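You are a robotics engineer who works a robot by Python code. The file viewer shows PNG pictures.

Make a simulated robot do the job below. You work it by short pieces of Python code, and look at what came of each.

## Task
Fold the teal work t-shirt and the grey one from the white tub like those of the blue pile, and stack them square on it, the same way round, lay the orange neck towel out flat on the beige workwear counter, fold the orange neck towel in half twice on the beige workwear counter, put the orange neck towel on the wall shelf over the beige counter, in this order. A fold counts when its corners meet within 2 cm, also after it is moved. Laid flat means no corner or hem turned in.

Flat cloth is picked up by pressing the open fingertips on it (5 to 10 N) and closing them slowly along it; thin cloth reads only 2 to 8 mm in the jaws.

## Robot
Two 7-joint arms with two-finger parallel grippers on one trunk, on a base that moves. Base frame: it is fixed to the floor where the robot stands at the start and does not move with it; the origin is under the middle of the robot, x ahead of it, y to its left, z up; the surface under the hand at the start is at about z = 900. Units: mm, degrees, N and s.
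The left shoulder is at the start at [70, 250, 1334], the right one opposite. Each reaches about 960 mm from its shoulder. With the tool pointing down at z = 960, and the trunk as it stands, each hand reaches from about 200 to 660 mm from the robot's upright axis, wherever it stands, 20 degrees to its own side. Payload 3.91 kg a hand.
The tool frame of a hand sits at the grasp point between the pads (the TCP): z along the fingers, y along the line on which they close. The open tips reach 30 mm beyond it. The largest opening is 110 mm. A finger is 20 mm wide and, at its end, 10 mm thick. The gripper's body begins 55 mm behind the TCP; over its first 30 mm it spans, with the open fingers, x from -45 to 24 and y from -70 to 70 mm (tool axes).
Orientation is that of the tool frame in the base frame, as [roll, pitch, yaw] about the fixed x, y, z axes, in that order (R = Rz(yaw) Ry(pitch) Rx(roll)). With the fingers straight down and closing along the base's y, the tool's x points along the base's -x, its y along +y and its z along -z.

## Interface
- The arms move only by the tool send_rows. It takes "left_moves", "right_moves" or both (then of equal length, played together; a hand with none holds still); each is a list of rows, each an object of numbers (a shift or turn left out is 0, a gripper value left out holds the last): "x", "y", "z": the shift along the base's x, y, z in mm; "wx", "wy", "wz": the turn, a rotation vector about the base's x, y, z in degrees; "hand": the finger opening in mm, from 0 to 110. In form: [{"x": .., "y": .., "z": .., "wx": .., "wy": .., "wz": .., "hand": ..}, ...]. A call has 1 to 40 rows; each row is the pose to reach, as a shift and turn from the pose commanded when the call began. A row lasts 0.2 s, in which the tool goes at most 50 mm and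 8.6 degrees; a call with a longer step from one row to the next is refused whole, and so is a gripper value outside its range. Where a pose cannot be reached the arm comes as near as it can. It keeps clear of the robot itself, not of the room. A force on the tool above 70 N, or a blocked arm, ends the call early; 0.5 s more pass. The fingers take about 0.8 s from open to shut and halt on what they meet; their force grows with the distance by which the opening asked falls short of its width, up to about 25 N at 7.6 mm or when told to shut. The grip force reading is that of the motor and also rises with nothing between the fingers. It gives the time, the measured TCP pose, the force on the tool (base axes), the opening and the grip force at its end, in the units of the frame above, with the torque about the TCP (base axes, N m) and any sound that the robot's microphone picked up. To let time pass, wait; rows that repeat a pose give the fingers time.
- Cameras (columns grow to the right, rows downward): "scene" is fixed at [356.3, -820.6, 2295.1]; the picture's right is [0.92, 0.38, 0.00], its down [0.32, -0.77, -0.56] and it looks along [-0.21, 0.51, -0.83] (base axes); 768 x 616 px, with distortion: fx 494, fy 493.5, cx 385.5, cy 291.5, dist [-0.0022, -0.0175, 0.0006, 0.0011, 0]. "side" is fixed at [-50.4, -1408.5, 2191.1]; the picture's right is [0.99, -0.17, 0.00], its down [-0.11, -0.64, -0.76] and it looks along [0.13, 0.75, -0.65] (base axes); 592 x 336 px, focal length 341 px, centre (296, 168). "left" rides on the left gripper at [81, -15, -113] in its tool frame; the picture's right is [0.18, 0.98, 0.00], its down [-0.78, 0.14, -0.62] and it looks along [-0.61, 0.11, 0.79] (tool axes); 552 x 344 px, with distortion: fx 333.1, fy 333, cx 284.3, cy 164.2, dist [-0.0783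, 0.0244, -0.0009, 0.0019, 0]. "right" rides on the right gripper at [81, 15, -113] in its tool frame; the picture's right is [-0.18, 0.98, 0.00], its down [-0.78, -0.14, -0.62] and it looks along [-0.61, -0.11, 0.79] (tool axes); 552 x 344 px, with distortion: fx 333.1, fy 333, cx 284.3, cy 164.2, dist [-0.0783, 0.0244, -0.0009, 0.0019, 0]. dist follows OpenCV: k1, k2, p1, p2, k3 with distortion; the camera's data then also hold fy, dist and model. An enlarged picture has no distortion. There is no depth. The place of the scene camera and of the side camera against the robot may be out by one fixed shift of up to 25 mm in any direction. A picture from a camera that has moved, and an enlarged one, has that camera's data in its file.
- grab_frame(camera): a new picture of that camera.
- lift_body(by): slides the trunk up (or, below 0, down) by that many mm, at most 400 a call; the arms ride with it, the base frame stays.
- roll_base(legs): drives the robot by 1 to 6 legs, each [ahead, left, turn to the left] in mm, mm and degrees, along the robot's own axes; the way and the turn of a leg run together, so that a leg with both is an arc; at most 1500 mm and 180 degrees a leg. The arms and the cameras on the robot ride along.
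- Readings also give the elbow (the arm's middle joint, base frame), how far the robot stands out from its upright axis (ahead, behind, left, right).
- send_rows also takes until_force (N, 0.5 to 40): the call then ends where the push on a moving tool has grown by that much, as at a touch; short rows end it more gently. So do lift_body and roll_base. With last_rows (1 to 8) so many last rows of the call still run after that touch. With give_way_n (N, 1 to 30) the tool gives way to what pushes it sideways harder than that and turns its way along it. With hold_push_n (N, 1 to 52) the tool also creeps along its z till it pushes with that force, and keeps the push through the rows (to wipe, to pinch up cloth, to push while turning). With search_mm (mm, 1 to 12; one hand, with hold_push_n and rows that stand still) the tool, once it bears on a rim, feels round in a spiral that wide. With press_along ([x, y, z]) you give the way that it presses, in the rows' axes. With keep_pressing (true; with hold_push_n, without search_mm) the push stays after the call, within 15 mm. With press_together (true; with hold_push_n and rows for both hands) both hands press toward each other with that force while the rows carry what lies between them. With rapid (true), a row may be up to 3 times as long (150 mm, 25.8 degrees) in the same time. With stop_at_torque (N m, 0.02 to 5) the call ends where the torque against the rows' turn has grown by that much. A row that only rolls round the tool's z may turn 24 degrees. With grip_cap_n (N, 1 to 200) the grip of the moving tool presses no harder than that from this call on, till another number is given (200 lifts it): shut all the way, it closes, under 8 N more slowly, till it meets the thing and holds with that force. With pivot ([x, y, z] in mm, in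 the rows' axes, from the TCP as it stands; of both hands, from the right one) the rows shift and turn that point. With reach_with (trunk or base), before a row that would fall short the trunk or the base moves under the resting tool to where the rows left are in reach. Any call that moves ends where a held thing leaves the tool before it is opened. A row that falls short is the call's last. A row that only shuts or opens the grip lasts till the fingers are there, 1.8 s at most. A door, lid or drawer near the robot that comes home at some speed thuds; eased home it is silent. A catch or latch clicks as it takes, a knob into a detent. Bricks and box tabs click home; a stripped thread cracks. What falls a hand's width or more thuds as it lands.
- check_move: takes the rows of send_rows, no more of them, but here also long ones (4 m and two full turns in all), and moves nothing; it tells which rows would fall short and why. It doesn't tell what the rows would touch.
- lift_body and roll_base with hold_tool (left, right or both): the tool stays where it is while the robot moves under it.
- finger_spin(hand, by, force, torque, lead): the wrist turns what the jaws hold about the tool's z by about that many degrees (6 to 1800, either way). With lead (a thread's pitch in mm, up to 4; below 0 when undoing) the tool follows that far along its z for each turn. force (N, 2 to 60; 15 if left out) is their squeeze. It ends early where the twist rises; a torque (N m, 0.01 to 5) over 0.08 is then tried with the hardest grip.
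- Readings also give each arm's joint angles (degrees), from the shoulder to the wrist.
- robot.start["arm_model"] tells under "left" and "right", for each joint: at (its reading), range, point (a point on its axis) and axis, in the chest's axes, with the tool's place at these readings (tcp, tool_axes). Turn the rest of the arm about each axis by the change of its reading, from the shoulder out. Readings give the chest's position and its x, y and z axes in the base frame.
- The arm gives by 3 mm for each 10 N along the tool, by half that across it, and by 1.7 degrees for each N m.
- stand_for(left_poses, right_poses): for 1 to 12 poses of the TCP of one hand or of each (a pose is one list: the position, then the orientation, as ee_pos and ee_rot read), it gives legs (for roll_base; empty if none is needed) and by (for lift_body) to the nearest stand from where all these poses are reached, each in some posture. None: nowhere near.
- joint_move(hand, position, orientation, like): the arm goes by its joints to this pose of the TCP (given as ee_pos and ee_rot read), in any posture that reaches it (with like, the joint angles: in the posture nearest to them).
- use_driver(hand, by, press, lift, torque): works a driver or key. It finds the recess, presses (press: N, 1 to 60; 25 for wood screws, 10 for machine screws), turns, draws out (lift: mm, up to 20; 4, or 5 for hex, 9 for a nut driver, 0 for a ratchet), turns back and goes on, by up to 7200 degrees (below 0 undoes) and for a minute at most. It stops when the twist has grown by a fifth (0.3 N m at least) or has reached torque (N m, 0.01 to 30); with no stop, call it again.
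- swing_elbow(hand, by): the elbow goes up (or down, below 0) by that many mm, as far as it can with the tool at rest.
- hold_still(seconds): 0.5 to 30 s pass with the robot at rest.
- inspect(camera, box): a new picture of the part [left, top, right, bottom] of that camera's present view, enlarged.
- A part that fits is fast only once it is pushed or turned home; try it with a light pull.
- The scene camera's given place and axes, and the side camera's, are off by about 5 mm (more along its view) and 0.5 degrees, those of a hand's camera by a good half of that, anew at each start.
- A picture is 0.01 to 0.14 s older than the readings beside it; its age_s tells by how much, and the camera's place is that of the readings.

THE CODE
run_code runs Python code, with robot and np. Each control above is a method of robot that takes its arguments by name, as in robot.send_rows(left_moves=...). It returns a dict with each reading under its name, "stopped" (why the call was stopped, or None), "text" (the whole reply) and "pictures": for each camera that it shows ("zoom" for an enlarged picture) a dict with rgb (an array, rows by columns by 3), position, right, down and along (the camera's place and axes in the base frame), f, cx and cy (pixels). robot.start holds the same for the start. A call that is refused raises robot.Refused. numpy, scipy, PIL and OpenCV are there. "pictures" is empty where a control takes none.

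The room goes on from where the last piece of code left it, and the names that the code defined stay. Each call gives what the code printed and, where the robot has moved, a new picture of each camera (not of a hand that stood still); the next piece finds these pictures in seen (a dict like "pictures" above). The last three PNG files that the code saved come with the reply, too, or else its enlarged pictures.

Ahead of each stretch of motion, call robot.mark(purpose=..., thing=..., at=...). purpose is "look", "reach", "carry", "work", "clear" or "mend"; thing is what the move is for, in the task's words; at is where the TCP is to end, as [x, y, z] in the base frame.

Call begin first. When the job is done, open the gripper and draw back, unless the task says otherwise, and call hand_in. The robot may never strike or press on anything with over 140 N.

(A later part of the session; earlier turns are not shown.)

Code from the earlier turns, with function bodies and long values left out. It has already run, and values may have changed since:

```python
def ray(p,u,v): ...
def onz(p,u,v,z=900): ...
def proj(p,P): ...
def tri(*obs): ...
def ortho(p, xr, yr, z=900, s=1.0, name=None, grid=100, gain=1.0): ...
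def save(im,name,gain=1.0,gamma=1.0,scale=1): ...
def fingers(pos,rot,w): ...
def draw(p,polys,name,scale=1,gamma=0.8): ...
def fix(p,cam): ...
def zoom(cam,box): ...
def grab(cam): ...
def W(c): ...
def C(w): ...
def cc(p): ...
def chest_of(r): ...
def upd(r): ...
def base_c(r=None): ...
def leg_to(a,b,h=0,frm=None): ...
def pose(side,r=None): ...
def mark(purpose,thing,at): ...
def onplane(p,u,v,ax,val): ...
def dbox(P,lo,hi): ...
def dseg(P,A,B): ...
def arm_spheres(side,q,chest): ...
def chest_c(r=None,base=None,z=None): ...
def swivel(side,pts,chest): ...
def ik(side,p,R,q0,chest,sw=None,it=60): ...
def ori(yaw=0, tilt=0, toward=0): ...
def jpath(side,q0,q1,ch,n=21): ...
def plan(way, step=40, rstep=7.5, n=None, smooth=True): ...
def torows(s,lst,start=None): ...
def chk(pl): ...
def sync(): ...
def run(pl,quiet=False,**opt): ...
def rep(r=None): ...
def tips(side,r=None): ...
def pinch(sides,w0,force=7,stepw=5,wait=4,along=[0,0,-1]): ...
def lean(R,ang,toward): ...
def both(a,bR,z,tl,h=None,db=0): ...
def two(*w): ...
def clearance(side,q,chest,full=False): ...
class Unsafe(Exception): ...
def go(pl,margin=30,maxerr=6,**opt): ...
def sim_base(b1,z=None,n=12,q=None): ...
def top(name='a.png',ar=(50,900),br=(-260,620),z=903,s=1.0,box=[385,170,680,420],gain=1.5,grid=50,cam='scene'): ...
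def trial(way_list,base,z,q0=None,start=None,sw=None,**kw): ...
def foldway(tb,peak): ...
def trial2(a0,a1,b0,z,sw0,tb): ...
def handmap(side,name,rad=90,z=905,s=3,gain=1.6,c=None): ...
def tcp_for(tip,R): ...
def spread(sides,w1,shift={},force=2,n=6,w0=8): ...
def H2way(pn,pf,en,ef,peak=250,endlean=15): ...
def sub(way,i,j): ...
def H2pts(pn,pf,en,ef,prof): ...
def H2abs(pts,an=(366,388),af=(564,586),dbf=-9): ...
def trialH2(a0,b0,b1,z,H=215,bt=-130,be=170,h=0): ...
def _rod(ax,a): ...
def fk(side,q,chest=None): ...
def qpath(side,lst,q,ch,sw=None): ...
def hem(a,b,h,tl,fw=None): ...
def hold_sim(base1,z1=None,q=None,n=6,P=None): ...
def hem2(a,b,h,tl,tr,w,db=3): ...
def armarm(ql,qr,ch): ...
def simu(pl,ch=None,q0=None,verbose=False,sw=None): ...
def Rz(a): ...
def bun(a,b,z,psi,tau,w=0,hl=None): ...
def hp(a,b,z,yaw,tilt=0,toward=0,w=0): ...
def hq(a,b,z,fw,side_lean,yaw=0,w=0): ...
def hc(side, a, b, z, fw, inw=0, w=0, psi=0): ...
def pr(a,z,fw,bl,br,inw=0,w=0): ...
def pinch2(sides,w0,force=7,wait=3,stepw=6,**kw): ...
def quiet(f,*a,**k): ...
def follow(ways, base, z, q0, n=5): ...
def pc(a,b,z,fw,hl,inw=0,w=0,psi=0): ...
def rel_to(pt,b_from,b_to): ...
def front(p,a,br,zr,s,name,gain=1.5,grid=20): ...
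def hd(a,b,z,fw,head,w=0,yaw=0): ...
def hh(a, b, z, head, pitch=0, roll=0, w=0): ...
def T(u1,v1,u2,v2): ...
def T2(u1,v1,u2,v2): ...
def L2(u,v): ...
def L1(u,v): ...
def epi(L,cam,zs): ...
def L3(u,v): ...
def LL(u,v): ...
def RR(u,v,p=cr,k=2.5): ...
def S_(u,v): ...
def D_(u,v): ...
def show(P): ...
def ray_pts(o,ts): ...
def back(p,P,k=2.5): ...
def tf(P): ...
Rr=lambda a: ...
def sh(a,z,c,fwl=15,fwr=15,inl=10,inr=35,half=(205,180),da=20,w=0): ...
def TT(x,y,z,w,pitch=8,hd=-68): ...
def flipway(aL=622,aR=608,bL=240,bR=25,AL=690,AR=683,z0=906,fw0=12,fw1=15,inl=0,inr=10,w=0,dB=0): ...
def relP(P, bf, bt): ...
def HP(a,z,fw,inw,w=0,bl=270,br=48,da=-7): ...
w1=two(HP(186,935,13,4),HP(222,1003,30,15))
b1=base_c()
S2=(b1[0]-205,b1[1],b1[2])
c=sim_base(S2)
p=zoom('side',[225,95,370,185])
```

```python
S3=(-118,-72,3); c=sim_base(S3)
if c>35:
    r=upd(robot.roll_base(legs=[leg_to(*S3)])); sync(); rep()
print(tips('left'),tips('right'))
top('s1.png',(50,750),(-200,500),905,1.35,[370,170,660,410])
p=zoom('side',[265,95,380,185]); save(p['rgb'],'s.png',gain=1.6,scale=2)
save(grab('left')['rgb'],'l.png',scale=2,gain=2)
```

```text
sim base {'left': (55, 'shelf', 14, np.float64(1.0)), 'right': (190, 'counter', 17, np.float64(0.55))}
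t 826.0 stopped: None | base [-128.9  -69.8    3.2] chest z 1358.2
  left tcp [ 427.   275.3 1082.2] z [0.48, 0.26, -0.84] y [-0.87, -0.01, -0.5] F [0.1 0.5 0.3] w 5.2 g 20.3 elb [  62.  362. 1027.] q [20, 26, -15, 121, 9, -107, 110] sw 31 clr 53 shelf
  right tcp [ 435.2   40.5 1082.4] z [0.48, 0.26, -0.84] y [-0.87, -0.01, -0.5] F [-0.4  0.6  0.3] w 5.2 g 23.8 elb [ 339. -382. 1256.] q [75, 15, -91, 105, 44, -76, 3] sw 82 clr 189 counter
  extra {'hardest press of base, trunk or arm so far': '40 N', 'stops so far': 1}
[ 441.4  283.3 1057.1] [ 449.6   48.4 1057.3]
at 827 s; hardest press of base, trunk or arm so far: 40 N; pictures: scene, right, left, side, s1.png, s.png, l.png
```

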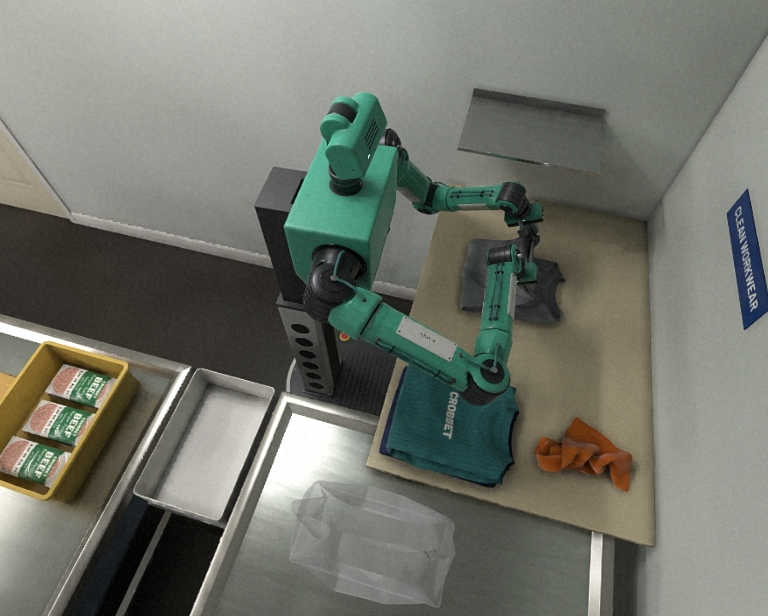

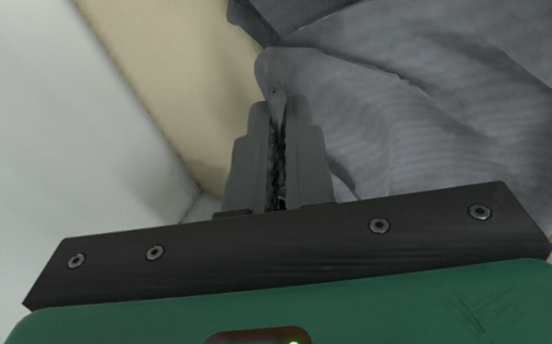

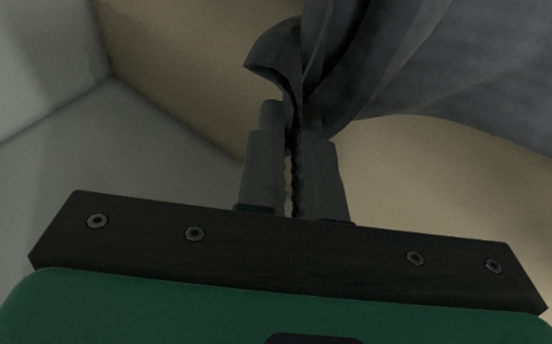

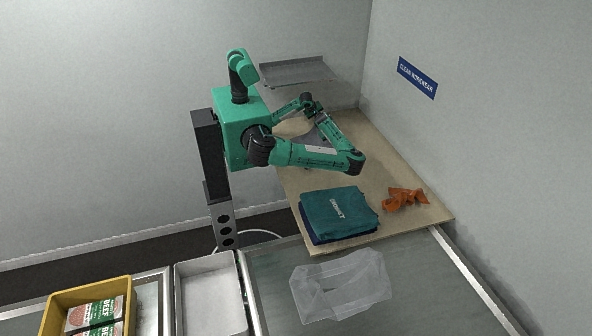

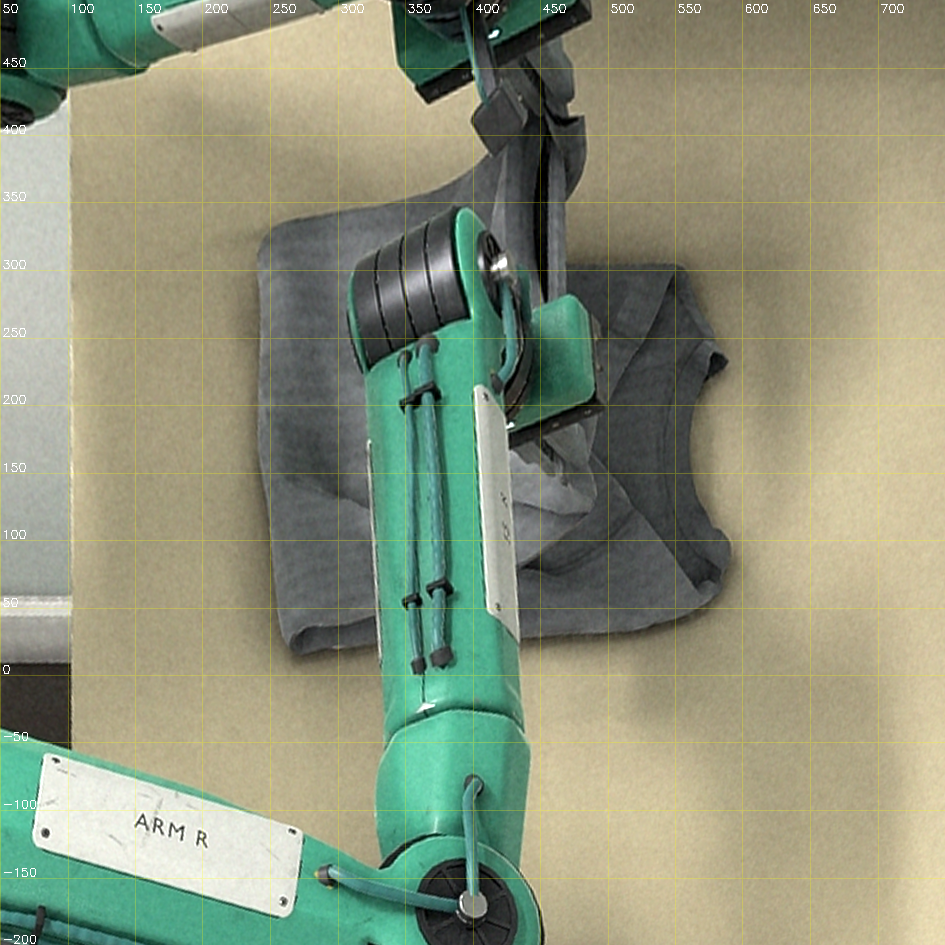

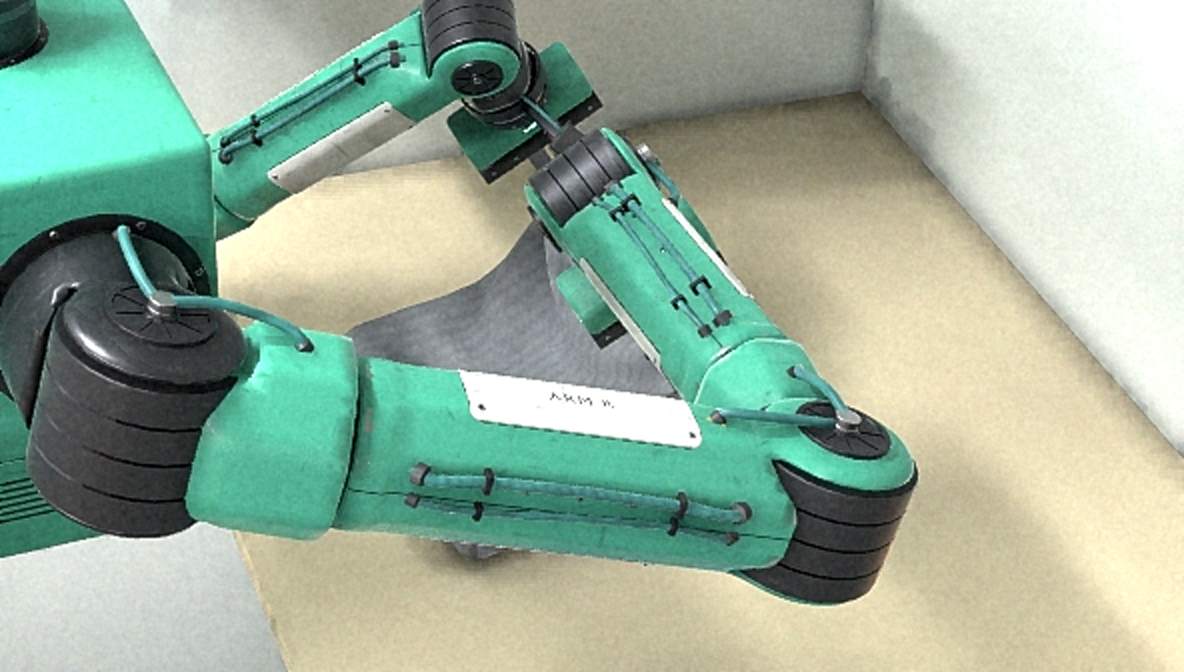

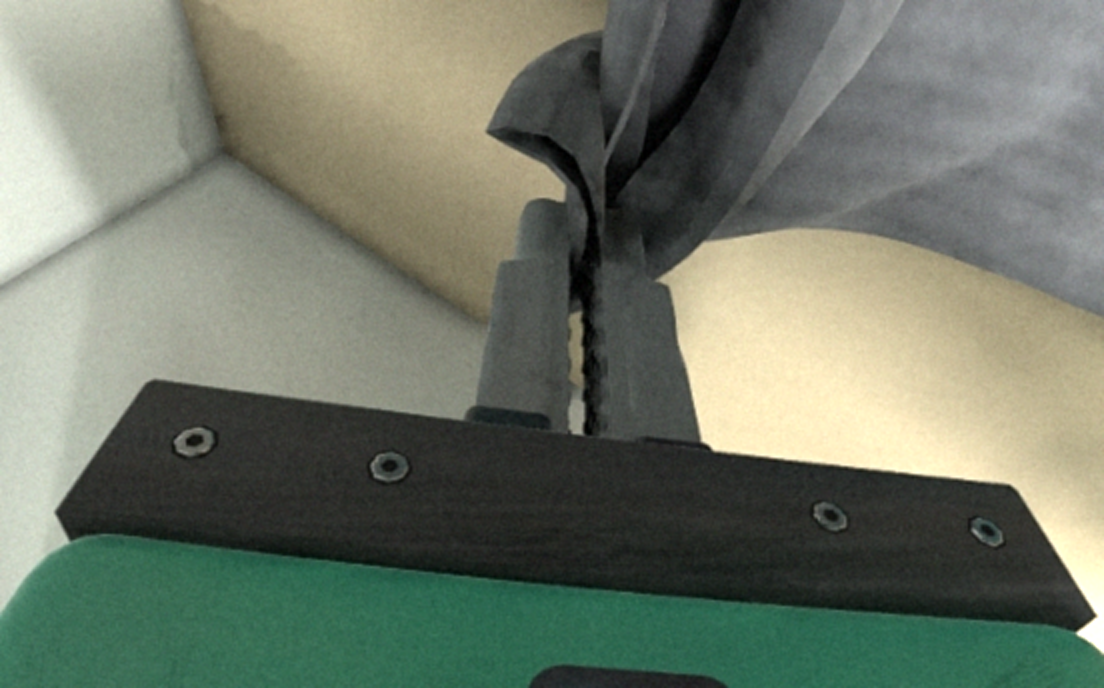

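```python
kw=dict(bl=281,br=48,da=-12)
for fwf in (-10,-18):
    w3=two(HP(482,1018,16,13,**kw),HP(504,972,0,8,**kw),HP(514,932,fwf,3,**kw))
    pl=plan(w3,step=20); o=simu(pl)
```

```text
sim left 8 rows; clear (50, 'shelf', 14, 3) err 3 q [40, 20, -23, 72, 29, -114, 100] elb [ 181.  329. 1078.] sw 31
 sim right 8 rows; clear (88, 'counter', 18, 7) err 0 q [70, -3, -87, 49, 82, -83, -35] elb [ 334. -254. 1222.] sw 79
 arm-arm (44, 19, 20, 5)
 sim left 8 rows; clear (37, 'shelf', 4, 7) err 5 q [47, 23, -35, 63, 42, -114, 104] elb [ 208.  346. 1115.] sw 43
 sim right 8 rows; clear (80, 'counter', 18, 7) err 0 q [70, -8, -86, 36, 88, -88, -43] elb [ 327. -219. 1224.] sw 77
 arm-arm (44, 19, 20, 4)
at 827 s; hardest press of base, trunk or arm so far: 40 N; pictures: none, as the robot has not moved
```

```python
w3=two(HP(482,1018,16,13,**kw),HP(504,972,1,8,**kw),HP(514,934,-10,3,**kw))
r=go(plan(w3,step=16),margin=30)
print(tips('left'),tips('right'))
top('s1.png',(150,700),(-100,450),910,1.8,[420,200,620,380])
save(grab('left')['rgb'],'l.png',scale=2,gain=2)
save(grab('right')['rgb'],'r.png',scale=2,gain=1.3)
```

```text
sim left 10 rows; clear (51, 'shelf', 14, 4) err 2 q [40, 21, -23, 72, 30, -114, 101] elb [ 182.  330. 1079.] sw 32
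 sim right 10 rows; clear (90, 'counter', 18, 9) err 0 q [70, -3, -87, 49, 82, -83, -35] elb [ 334. -254. 1222.] sw 78
 arm-arm (44, 19, 20, 6)
t 829.6 stopped: None | base [-124.3  -69.2    3.3] chest z 1358.1
  left tcp [506.3 279.8 963.7] z [-0.17, 0.05, -0.98] y [-0.99, 0.0, 0.17] F [-0.5  0.3  0.5] w 4.8 g 19.5 elb [ 175.  316. 1072.] q [39, 18, -19, 73, 25, -115, 98] sw 27 clr 72 shelf
  right tcp [517.4  46.7 964.2] z [-0.17, 0.05, -0.98] y [-0.99, 0.0, 0.17] F [-0.9  0.3  0.5] w 5.2 g 23.2 elb [ 329. -258. 1221.] q [70, -3, -86, 50, 81, -84, -34] sw 77 clr 93 counter
  extra {'hardest press of base, trunk or arm so far': '40 N', 'stops so far': 1}
[501.2 281.3 934.2] [512.4  48.2 934.7]
at 830 s; hardest press of base, trunk or arm so far: 40 N; pictures: scene, right, left, side, s1.png, l.png, r.png
```

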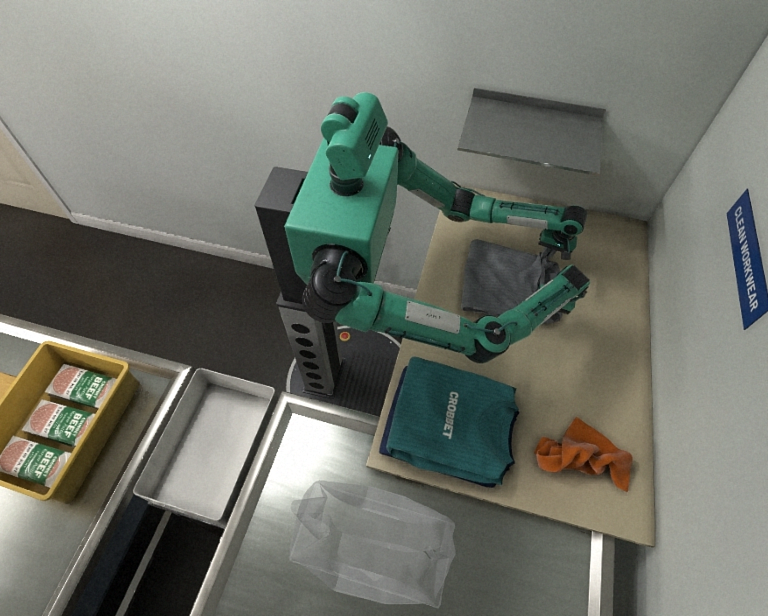

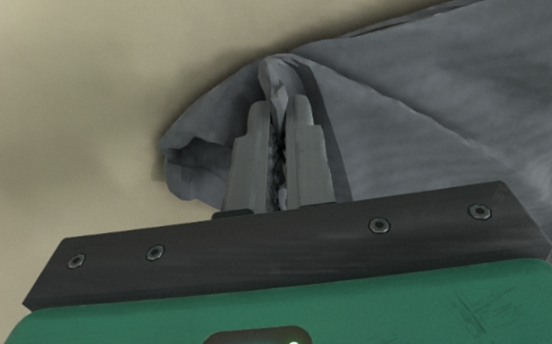

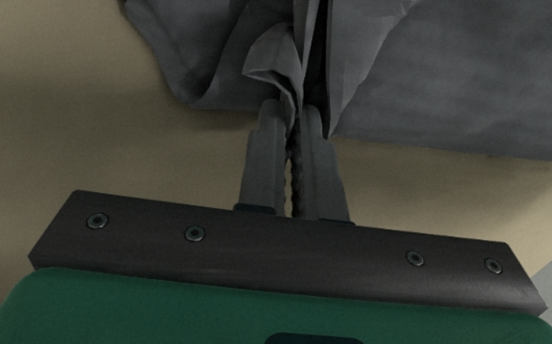

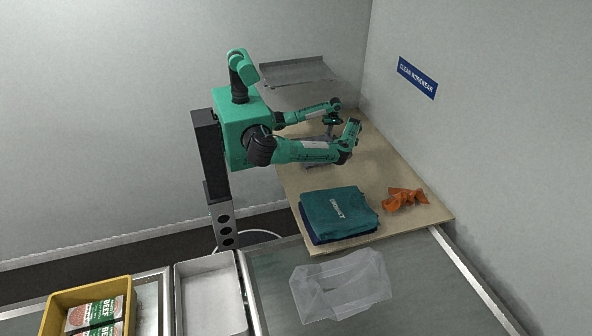

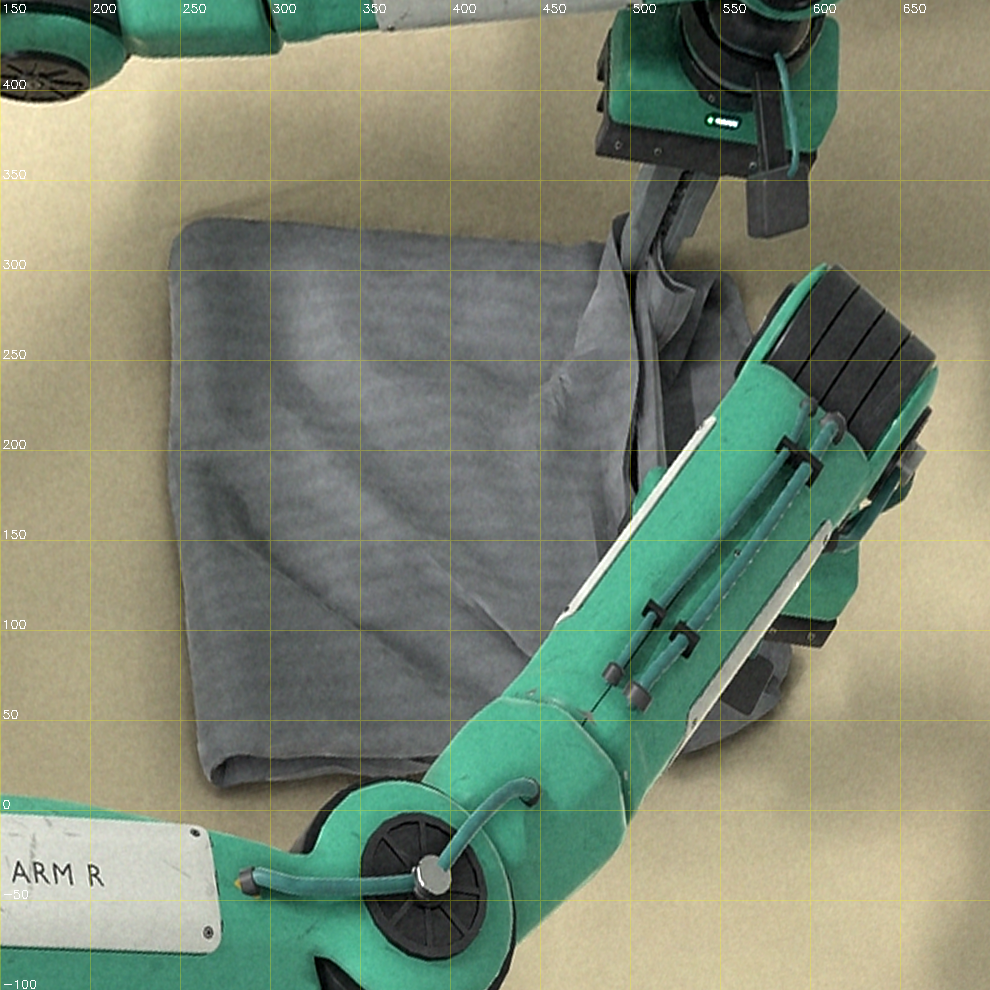

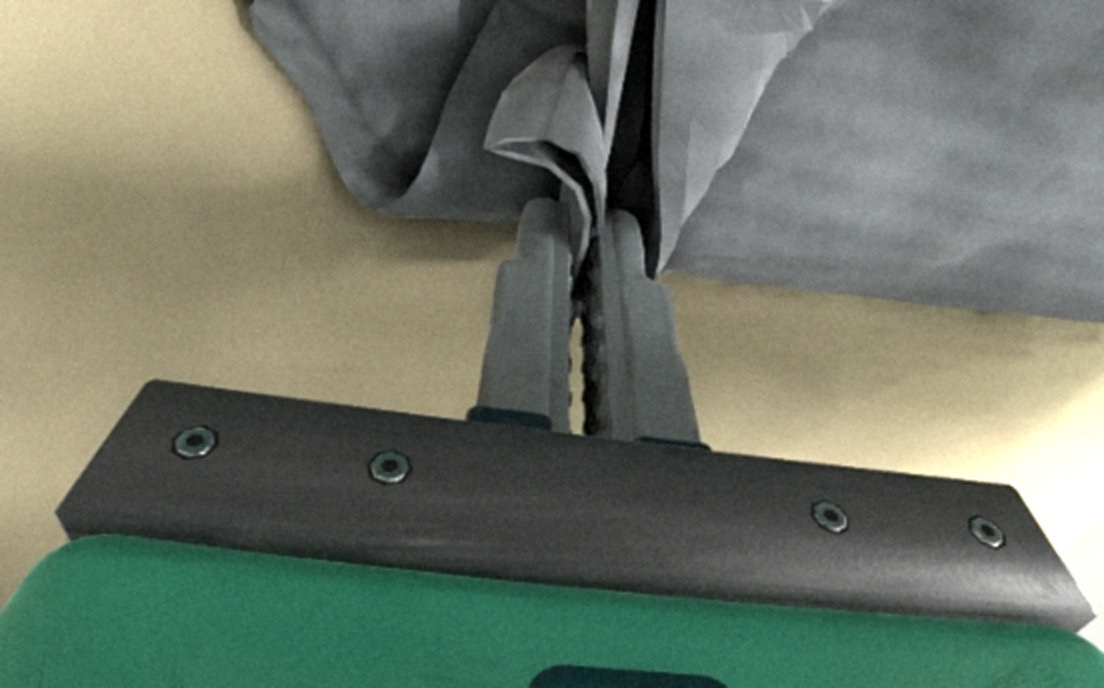

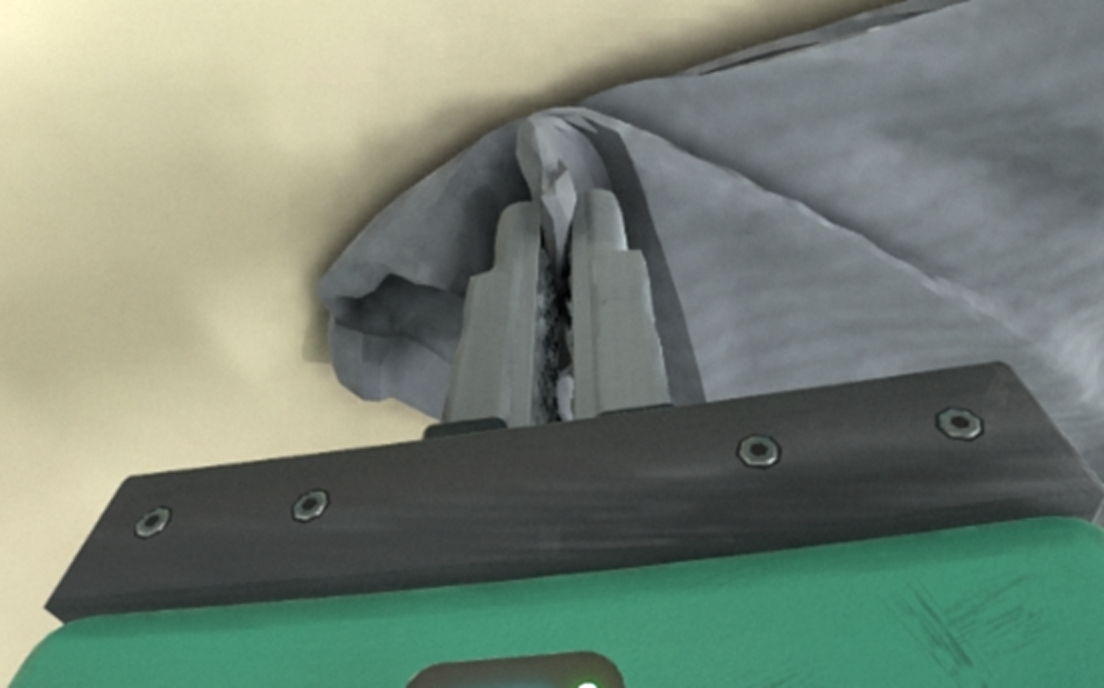

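```python
w3=two((hc('right',526,279,926,-8,2,0),hc('right',550,52,928,-8,3,0)))
r=go(plan(w3,step=10),margin=30)
print(tips('left'),tips('right'))
top('s1.png',(150,700),(-100,450),910,1.8,[420,200,620,380])
save(grab('left')['rgb'],'l.png',scale=2,gain=2)
save(grab('right')['rgb'],'r.png',scale=2,gain=1.3)
```

```text
sim left 4 rows; clear (67, 'shelf', 4, 3) err 0 q [41, 17, -20, 66, 25, -111, 97] elb [ 193.  309. 1082.] sw 27
 sim right 4 rows; clear (86, 'counter', 18, 3) err 0 q [70, -9, -86, 35, 81, -81, -43] elb [ 324. -214. 1227.] sw 77
 arm-arm (41, 19, 20, 2)
t 831.6 stopped: None | base [-124.3  -69.2    3.3] chest z 1358.1
  left tcp [529.9 277.7 955.8] z [-0.14, 0.04, -0.99] y [-0.99, 0.0, 0.14] F [-0.6  0.4  0.8] w 4.8 g 19.5 elb [ 188.  308. 1081.] q [41, 17, -20, 68, 24, -111, 97] sw 27 clr 68 shelf
  right tcp [554.6  50.3 958.1] z [-0.14, 0.06, -0.99] y [-0.99, -0.0, 0.14] F [-1.3  0.3  1. ] w 5.2 g 23.1 elb [ 322. -221. 1227.] q [70, -8, -85, 36, 80, -82, -43] sw 77 clr 89 counter
  extra {'hardest press of base, trunk or arm so far': '40 N', 'stops so far': 1}
[525.8 279.  926.1] [550.4  52.  928.4]
at 832 s; hardest press of base, trunk or arm so far: 40 N; pictures: scene, right, left, side, s1.png, l.png, r.png
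```

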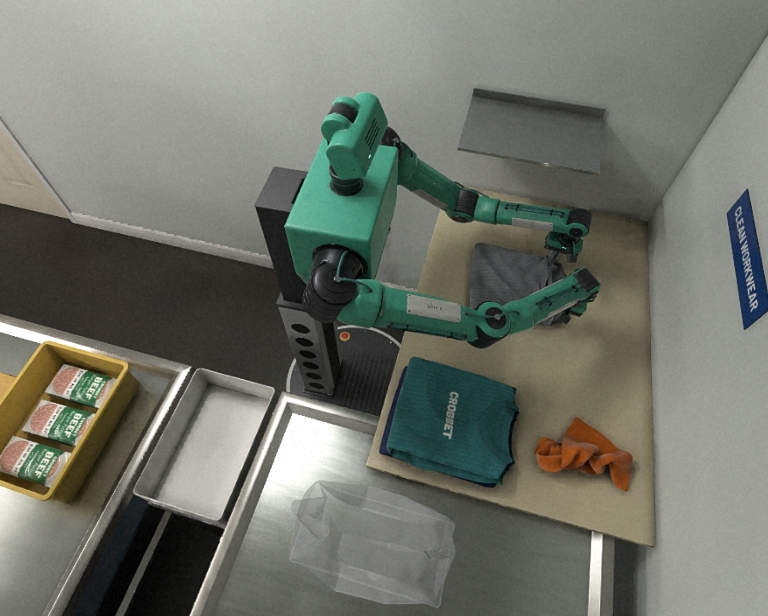

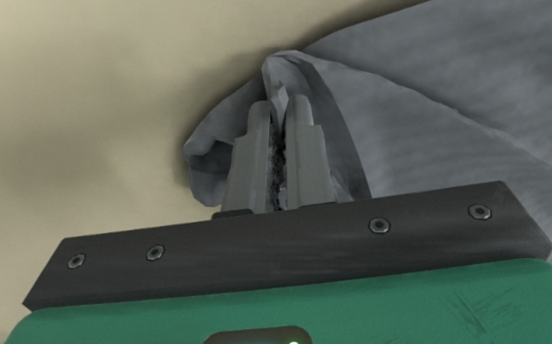

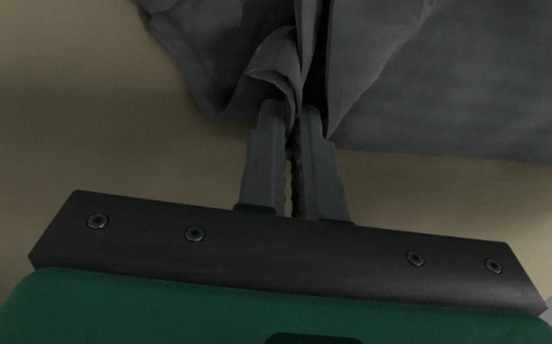

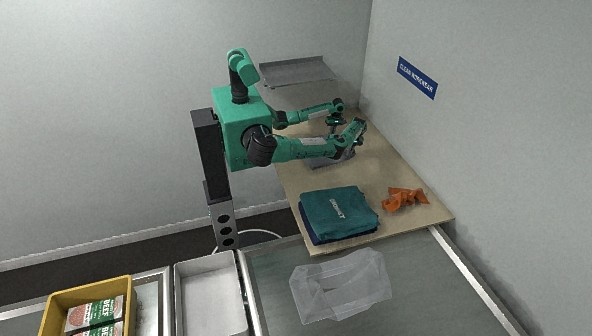

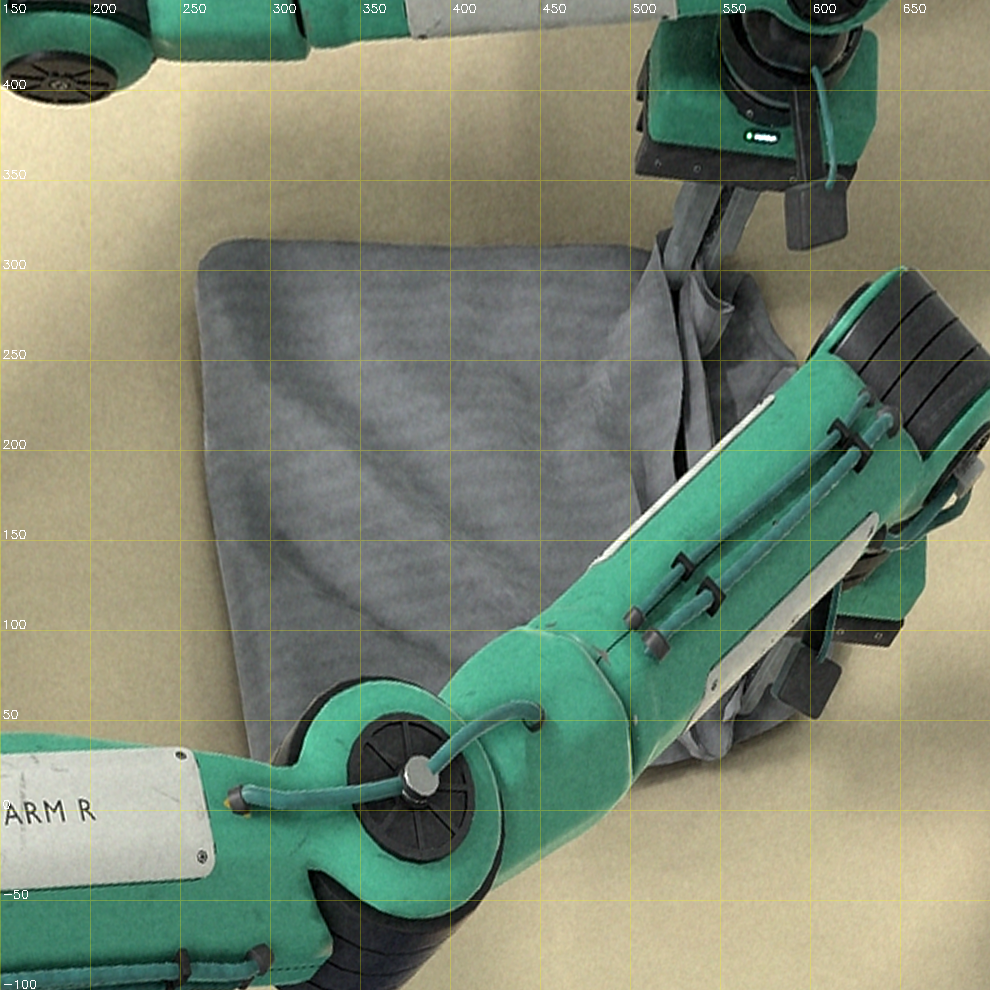

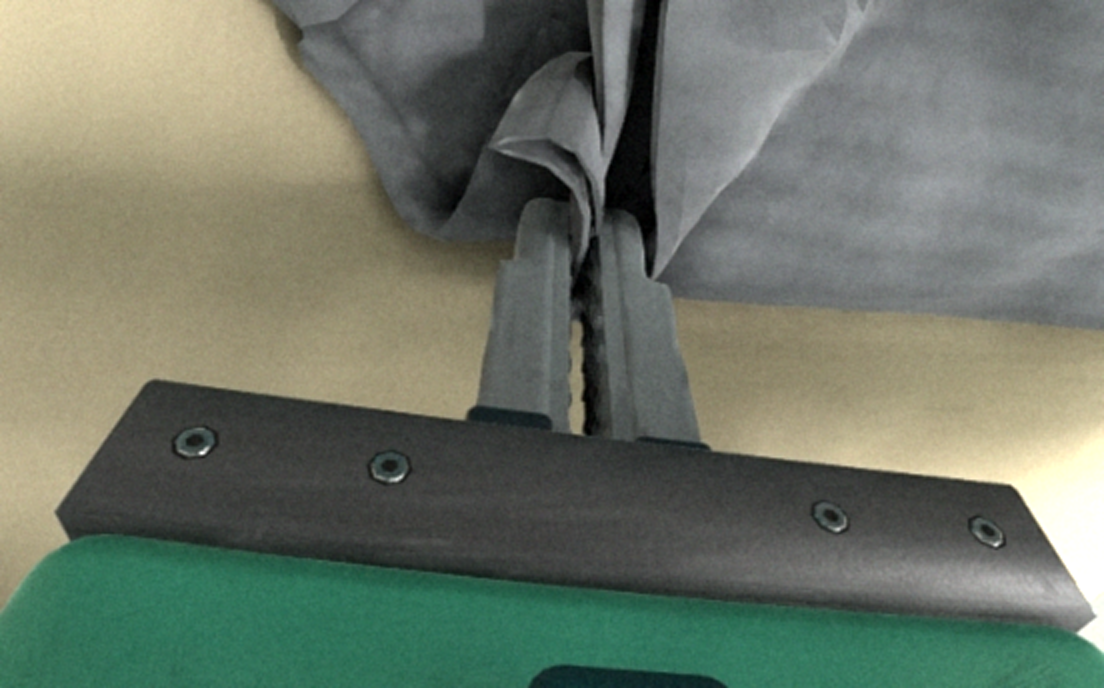

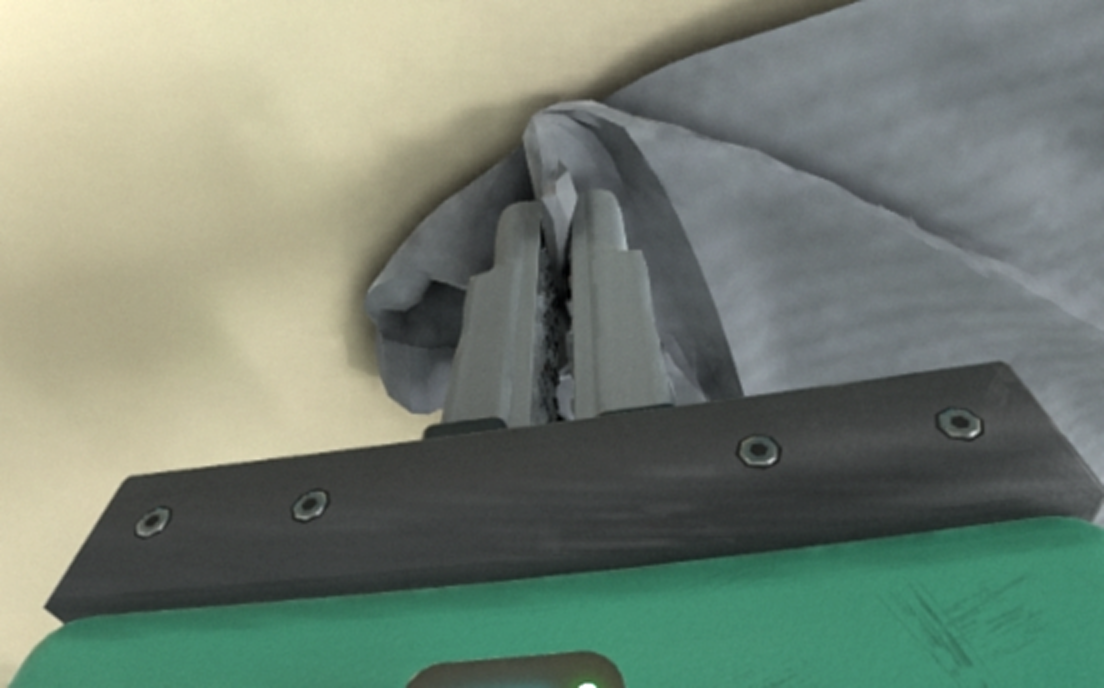

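```python
mark('clear','grey t-shirt',(520,300,965))
fwd=W((1,0,0))
rows=[{'x':fwd[0]*d,'y':fwd[1]*d,'hand':h} for d,h in ((3,12),(8,22),(10,22))]
r=upd(robot.send_rows(left_moves=rows,right_moves=rows)); sync()
w3=two((hc('right',552,279,928,-4,2,22),hc('right',575,50,930,-2,3,22)),(hc('right',560,285,962,2,5,24),hc('right',582,40,968,6,4,24)),(hc('right',545,330,972,6,10,24),hc('right',540,-110,1010,10,4,24)))
r=go(plan(w3,step=22),margin=30)
top('s1.png',(150,700),(-100,450),910,1.8,[420,200,620,380])
p=zoom('side',[280,110,375,180]); save(p['rgb'],'s.png',gain=1.6,scale=2)
save(grab('left')['rgb'],'l.png',scale=2,gain=2)
```

```text
sim left 10 rows; clear (32, 'shelf', 14, 9) err 0 q [39, 23, -19, 78, 20, -105, 97] elb [ 172.  345. 1081.] sw 31
 sim right 10 rows; clear (95, 'counter', 18, 0) err 0 q [75, 25, -88, 86, 70, -77, -25] elb [ 325. -449. 1265.] sw 85
 arm-arm (42, 19, 20, 0)
t 836.8 stopped: None | base [-124.3  -69.2    3.3] chest z 1357.8
  left tcp [ 541.7  323.3 1002. ] z [0.1, 0.17, -0.98] y [-1.0, -0.0, -0.1] F [-0.1  0.7  0.2] w 24.8 g 0.0 elb [ 168.  342. 1080.] q [39, 22, -19, 79, 20, -106, 97] sw 30 clr 31 shelf
  right tcp [ 534.5 -113.4 1039.7] z [0.17, 0.07, -0.98] y [-0.98, -0.0, -0.17] F [-0.9  0.4  0. ] w 25.2 g 0.1 elb [ 325. -453. 1274.] q [77, 26, -90, 87, 70, -76, -24] sw 86 clr 144 pile
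  extra {'hardest press of base, trunk or arm so far': '40 N', 'stops so far': 1}
at 837 s; hardest press of base, trunk or arm so far: 40 N; pictures: scene, right, left, side, s1.png, s.png, l.png
```

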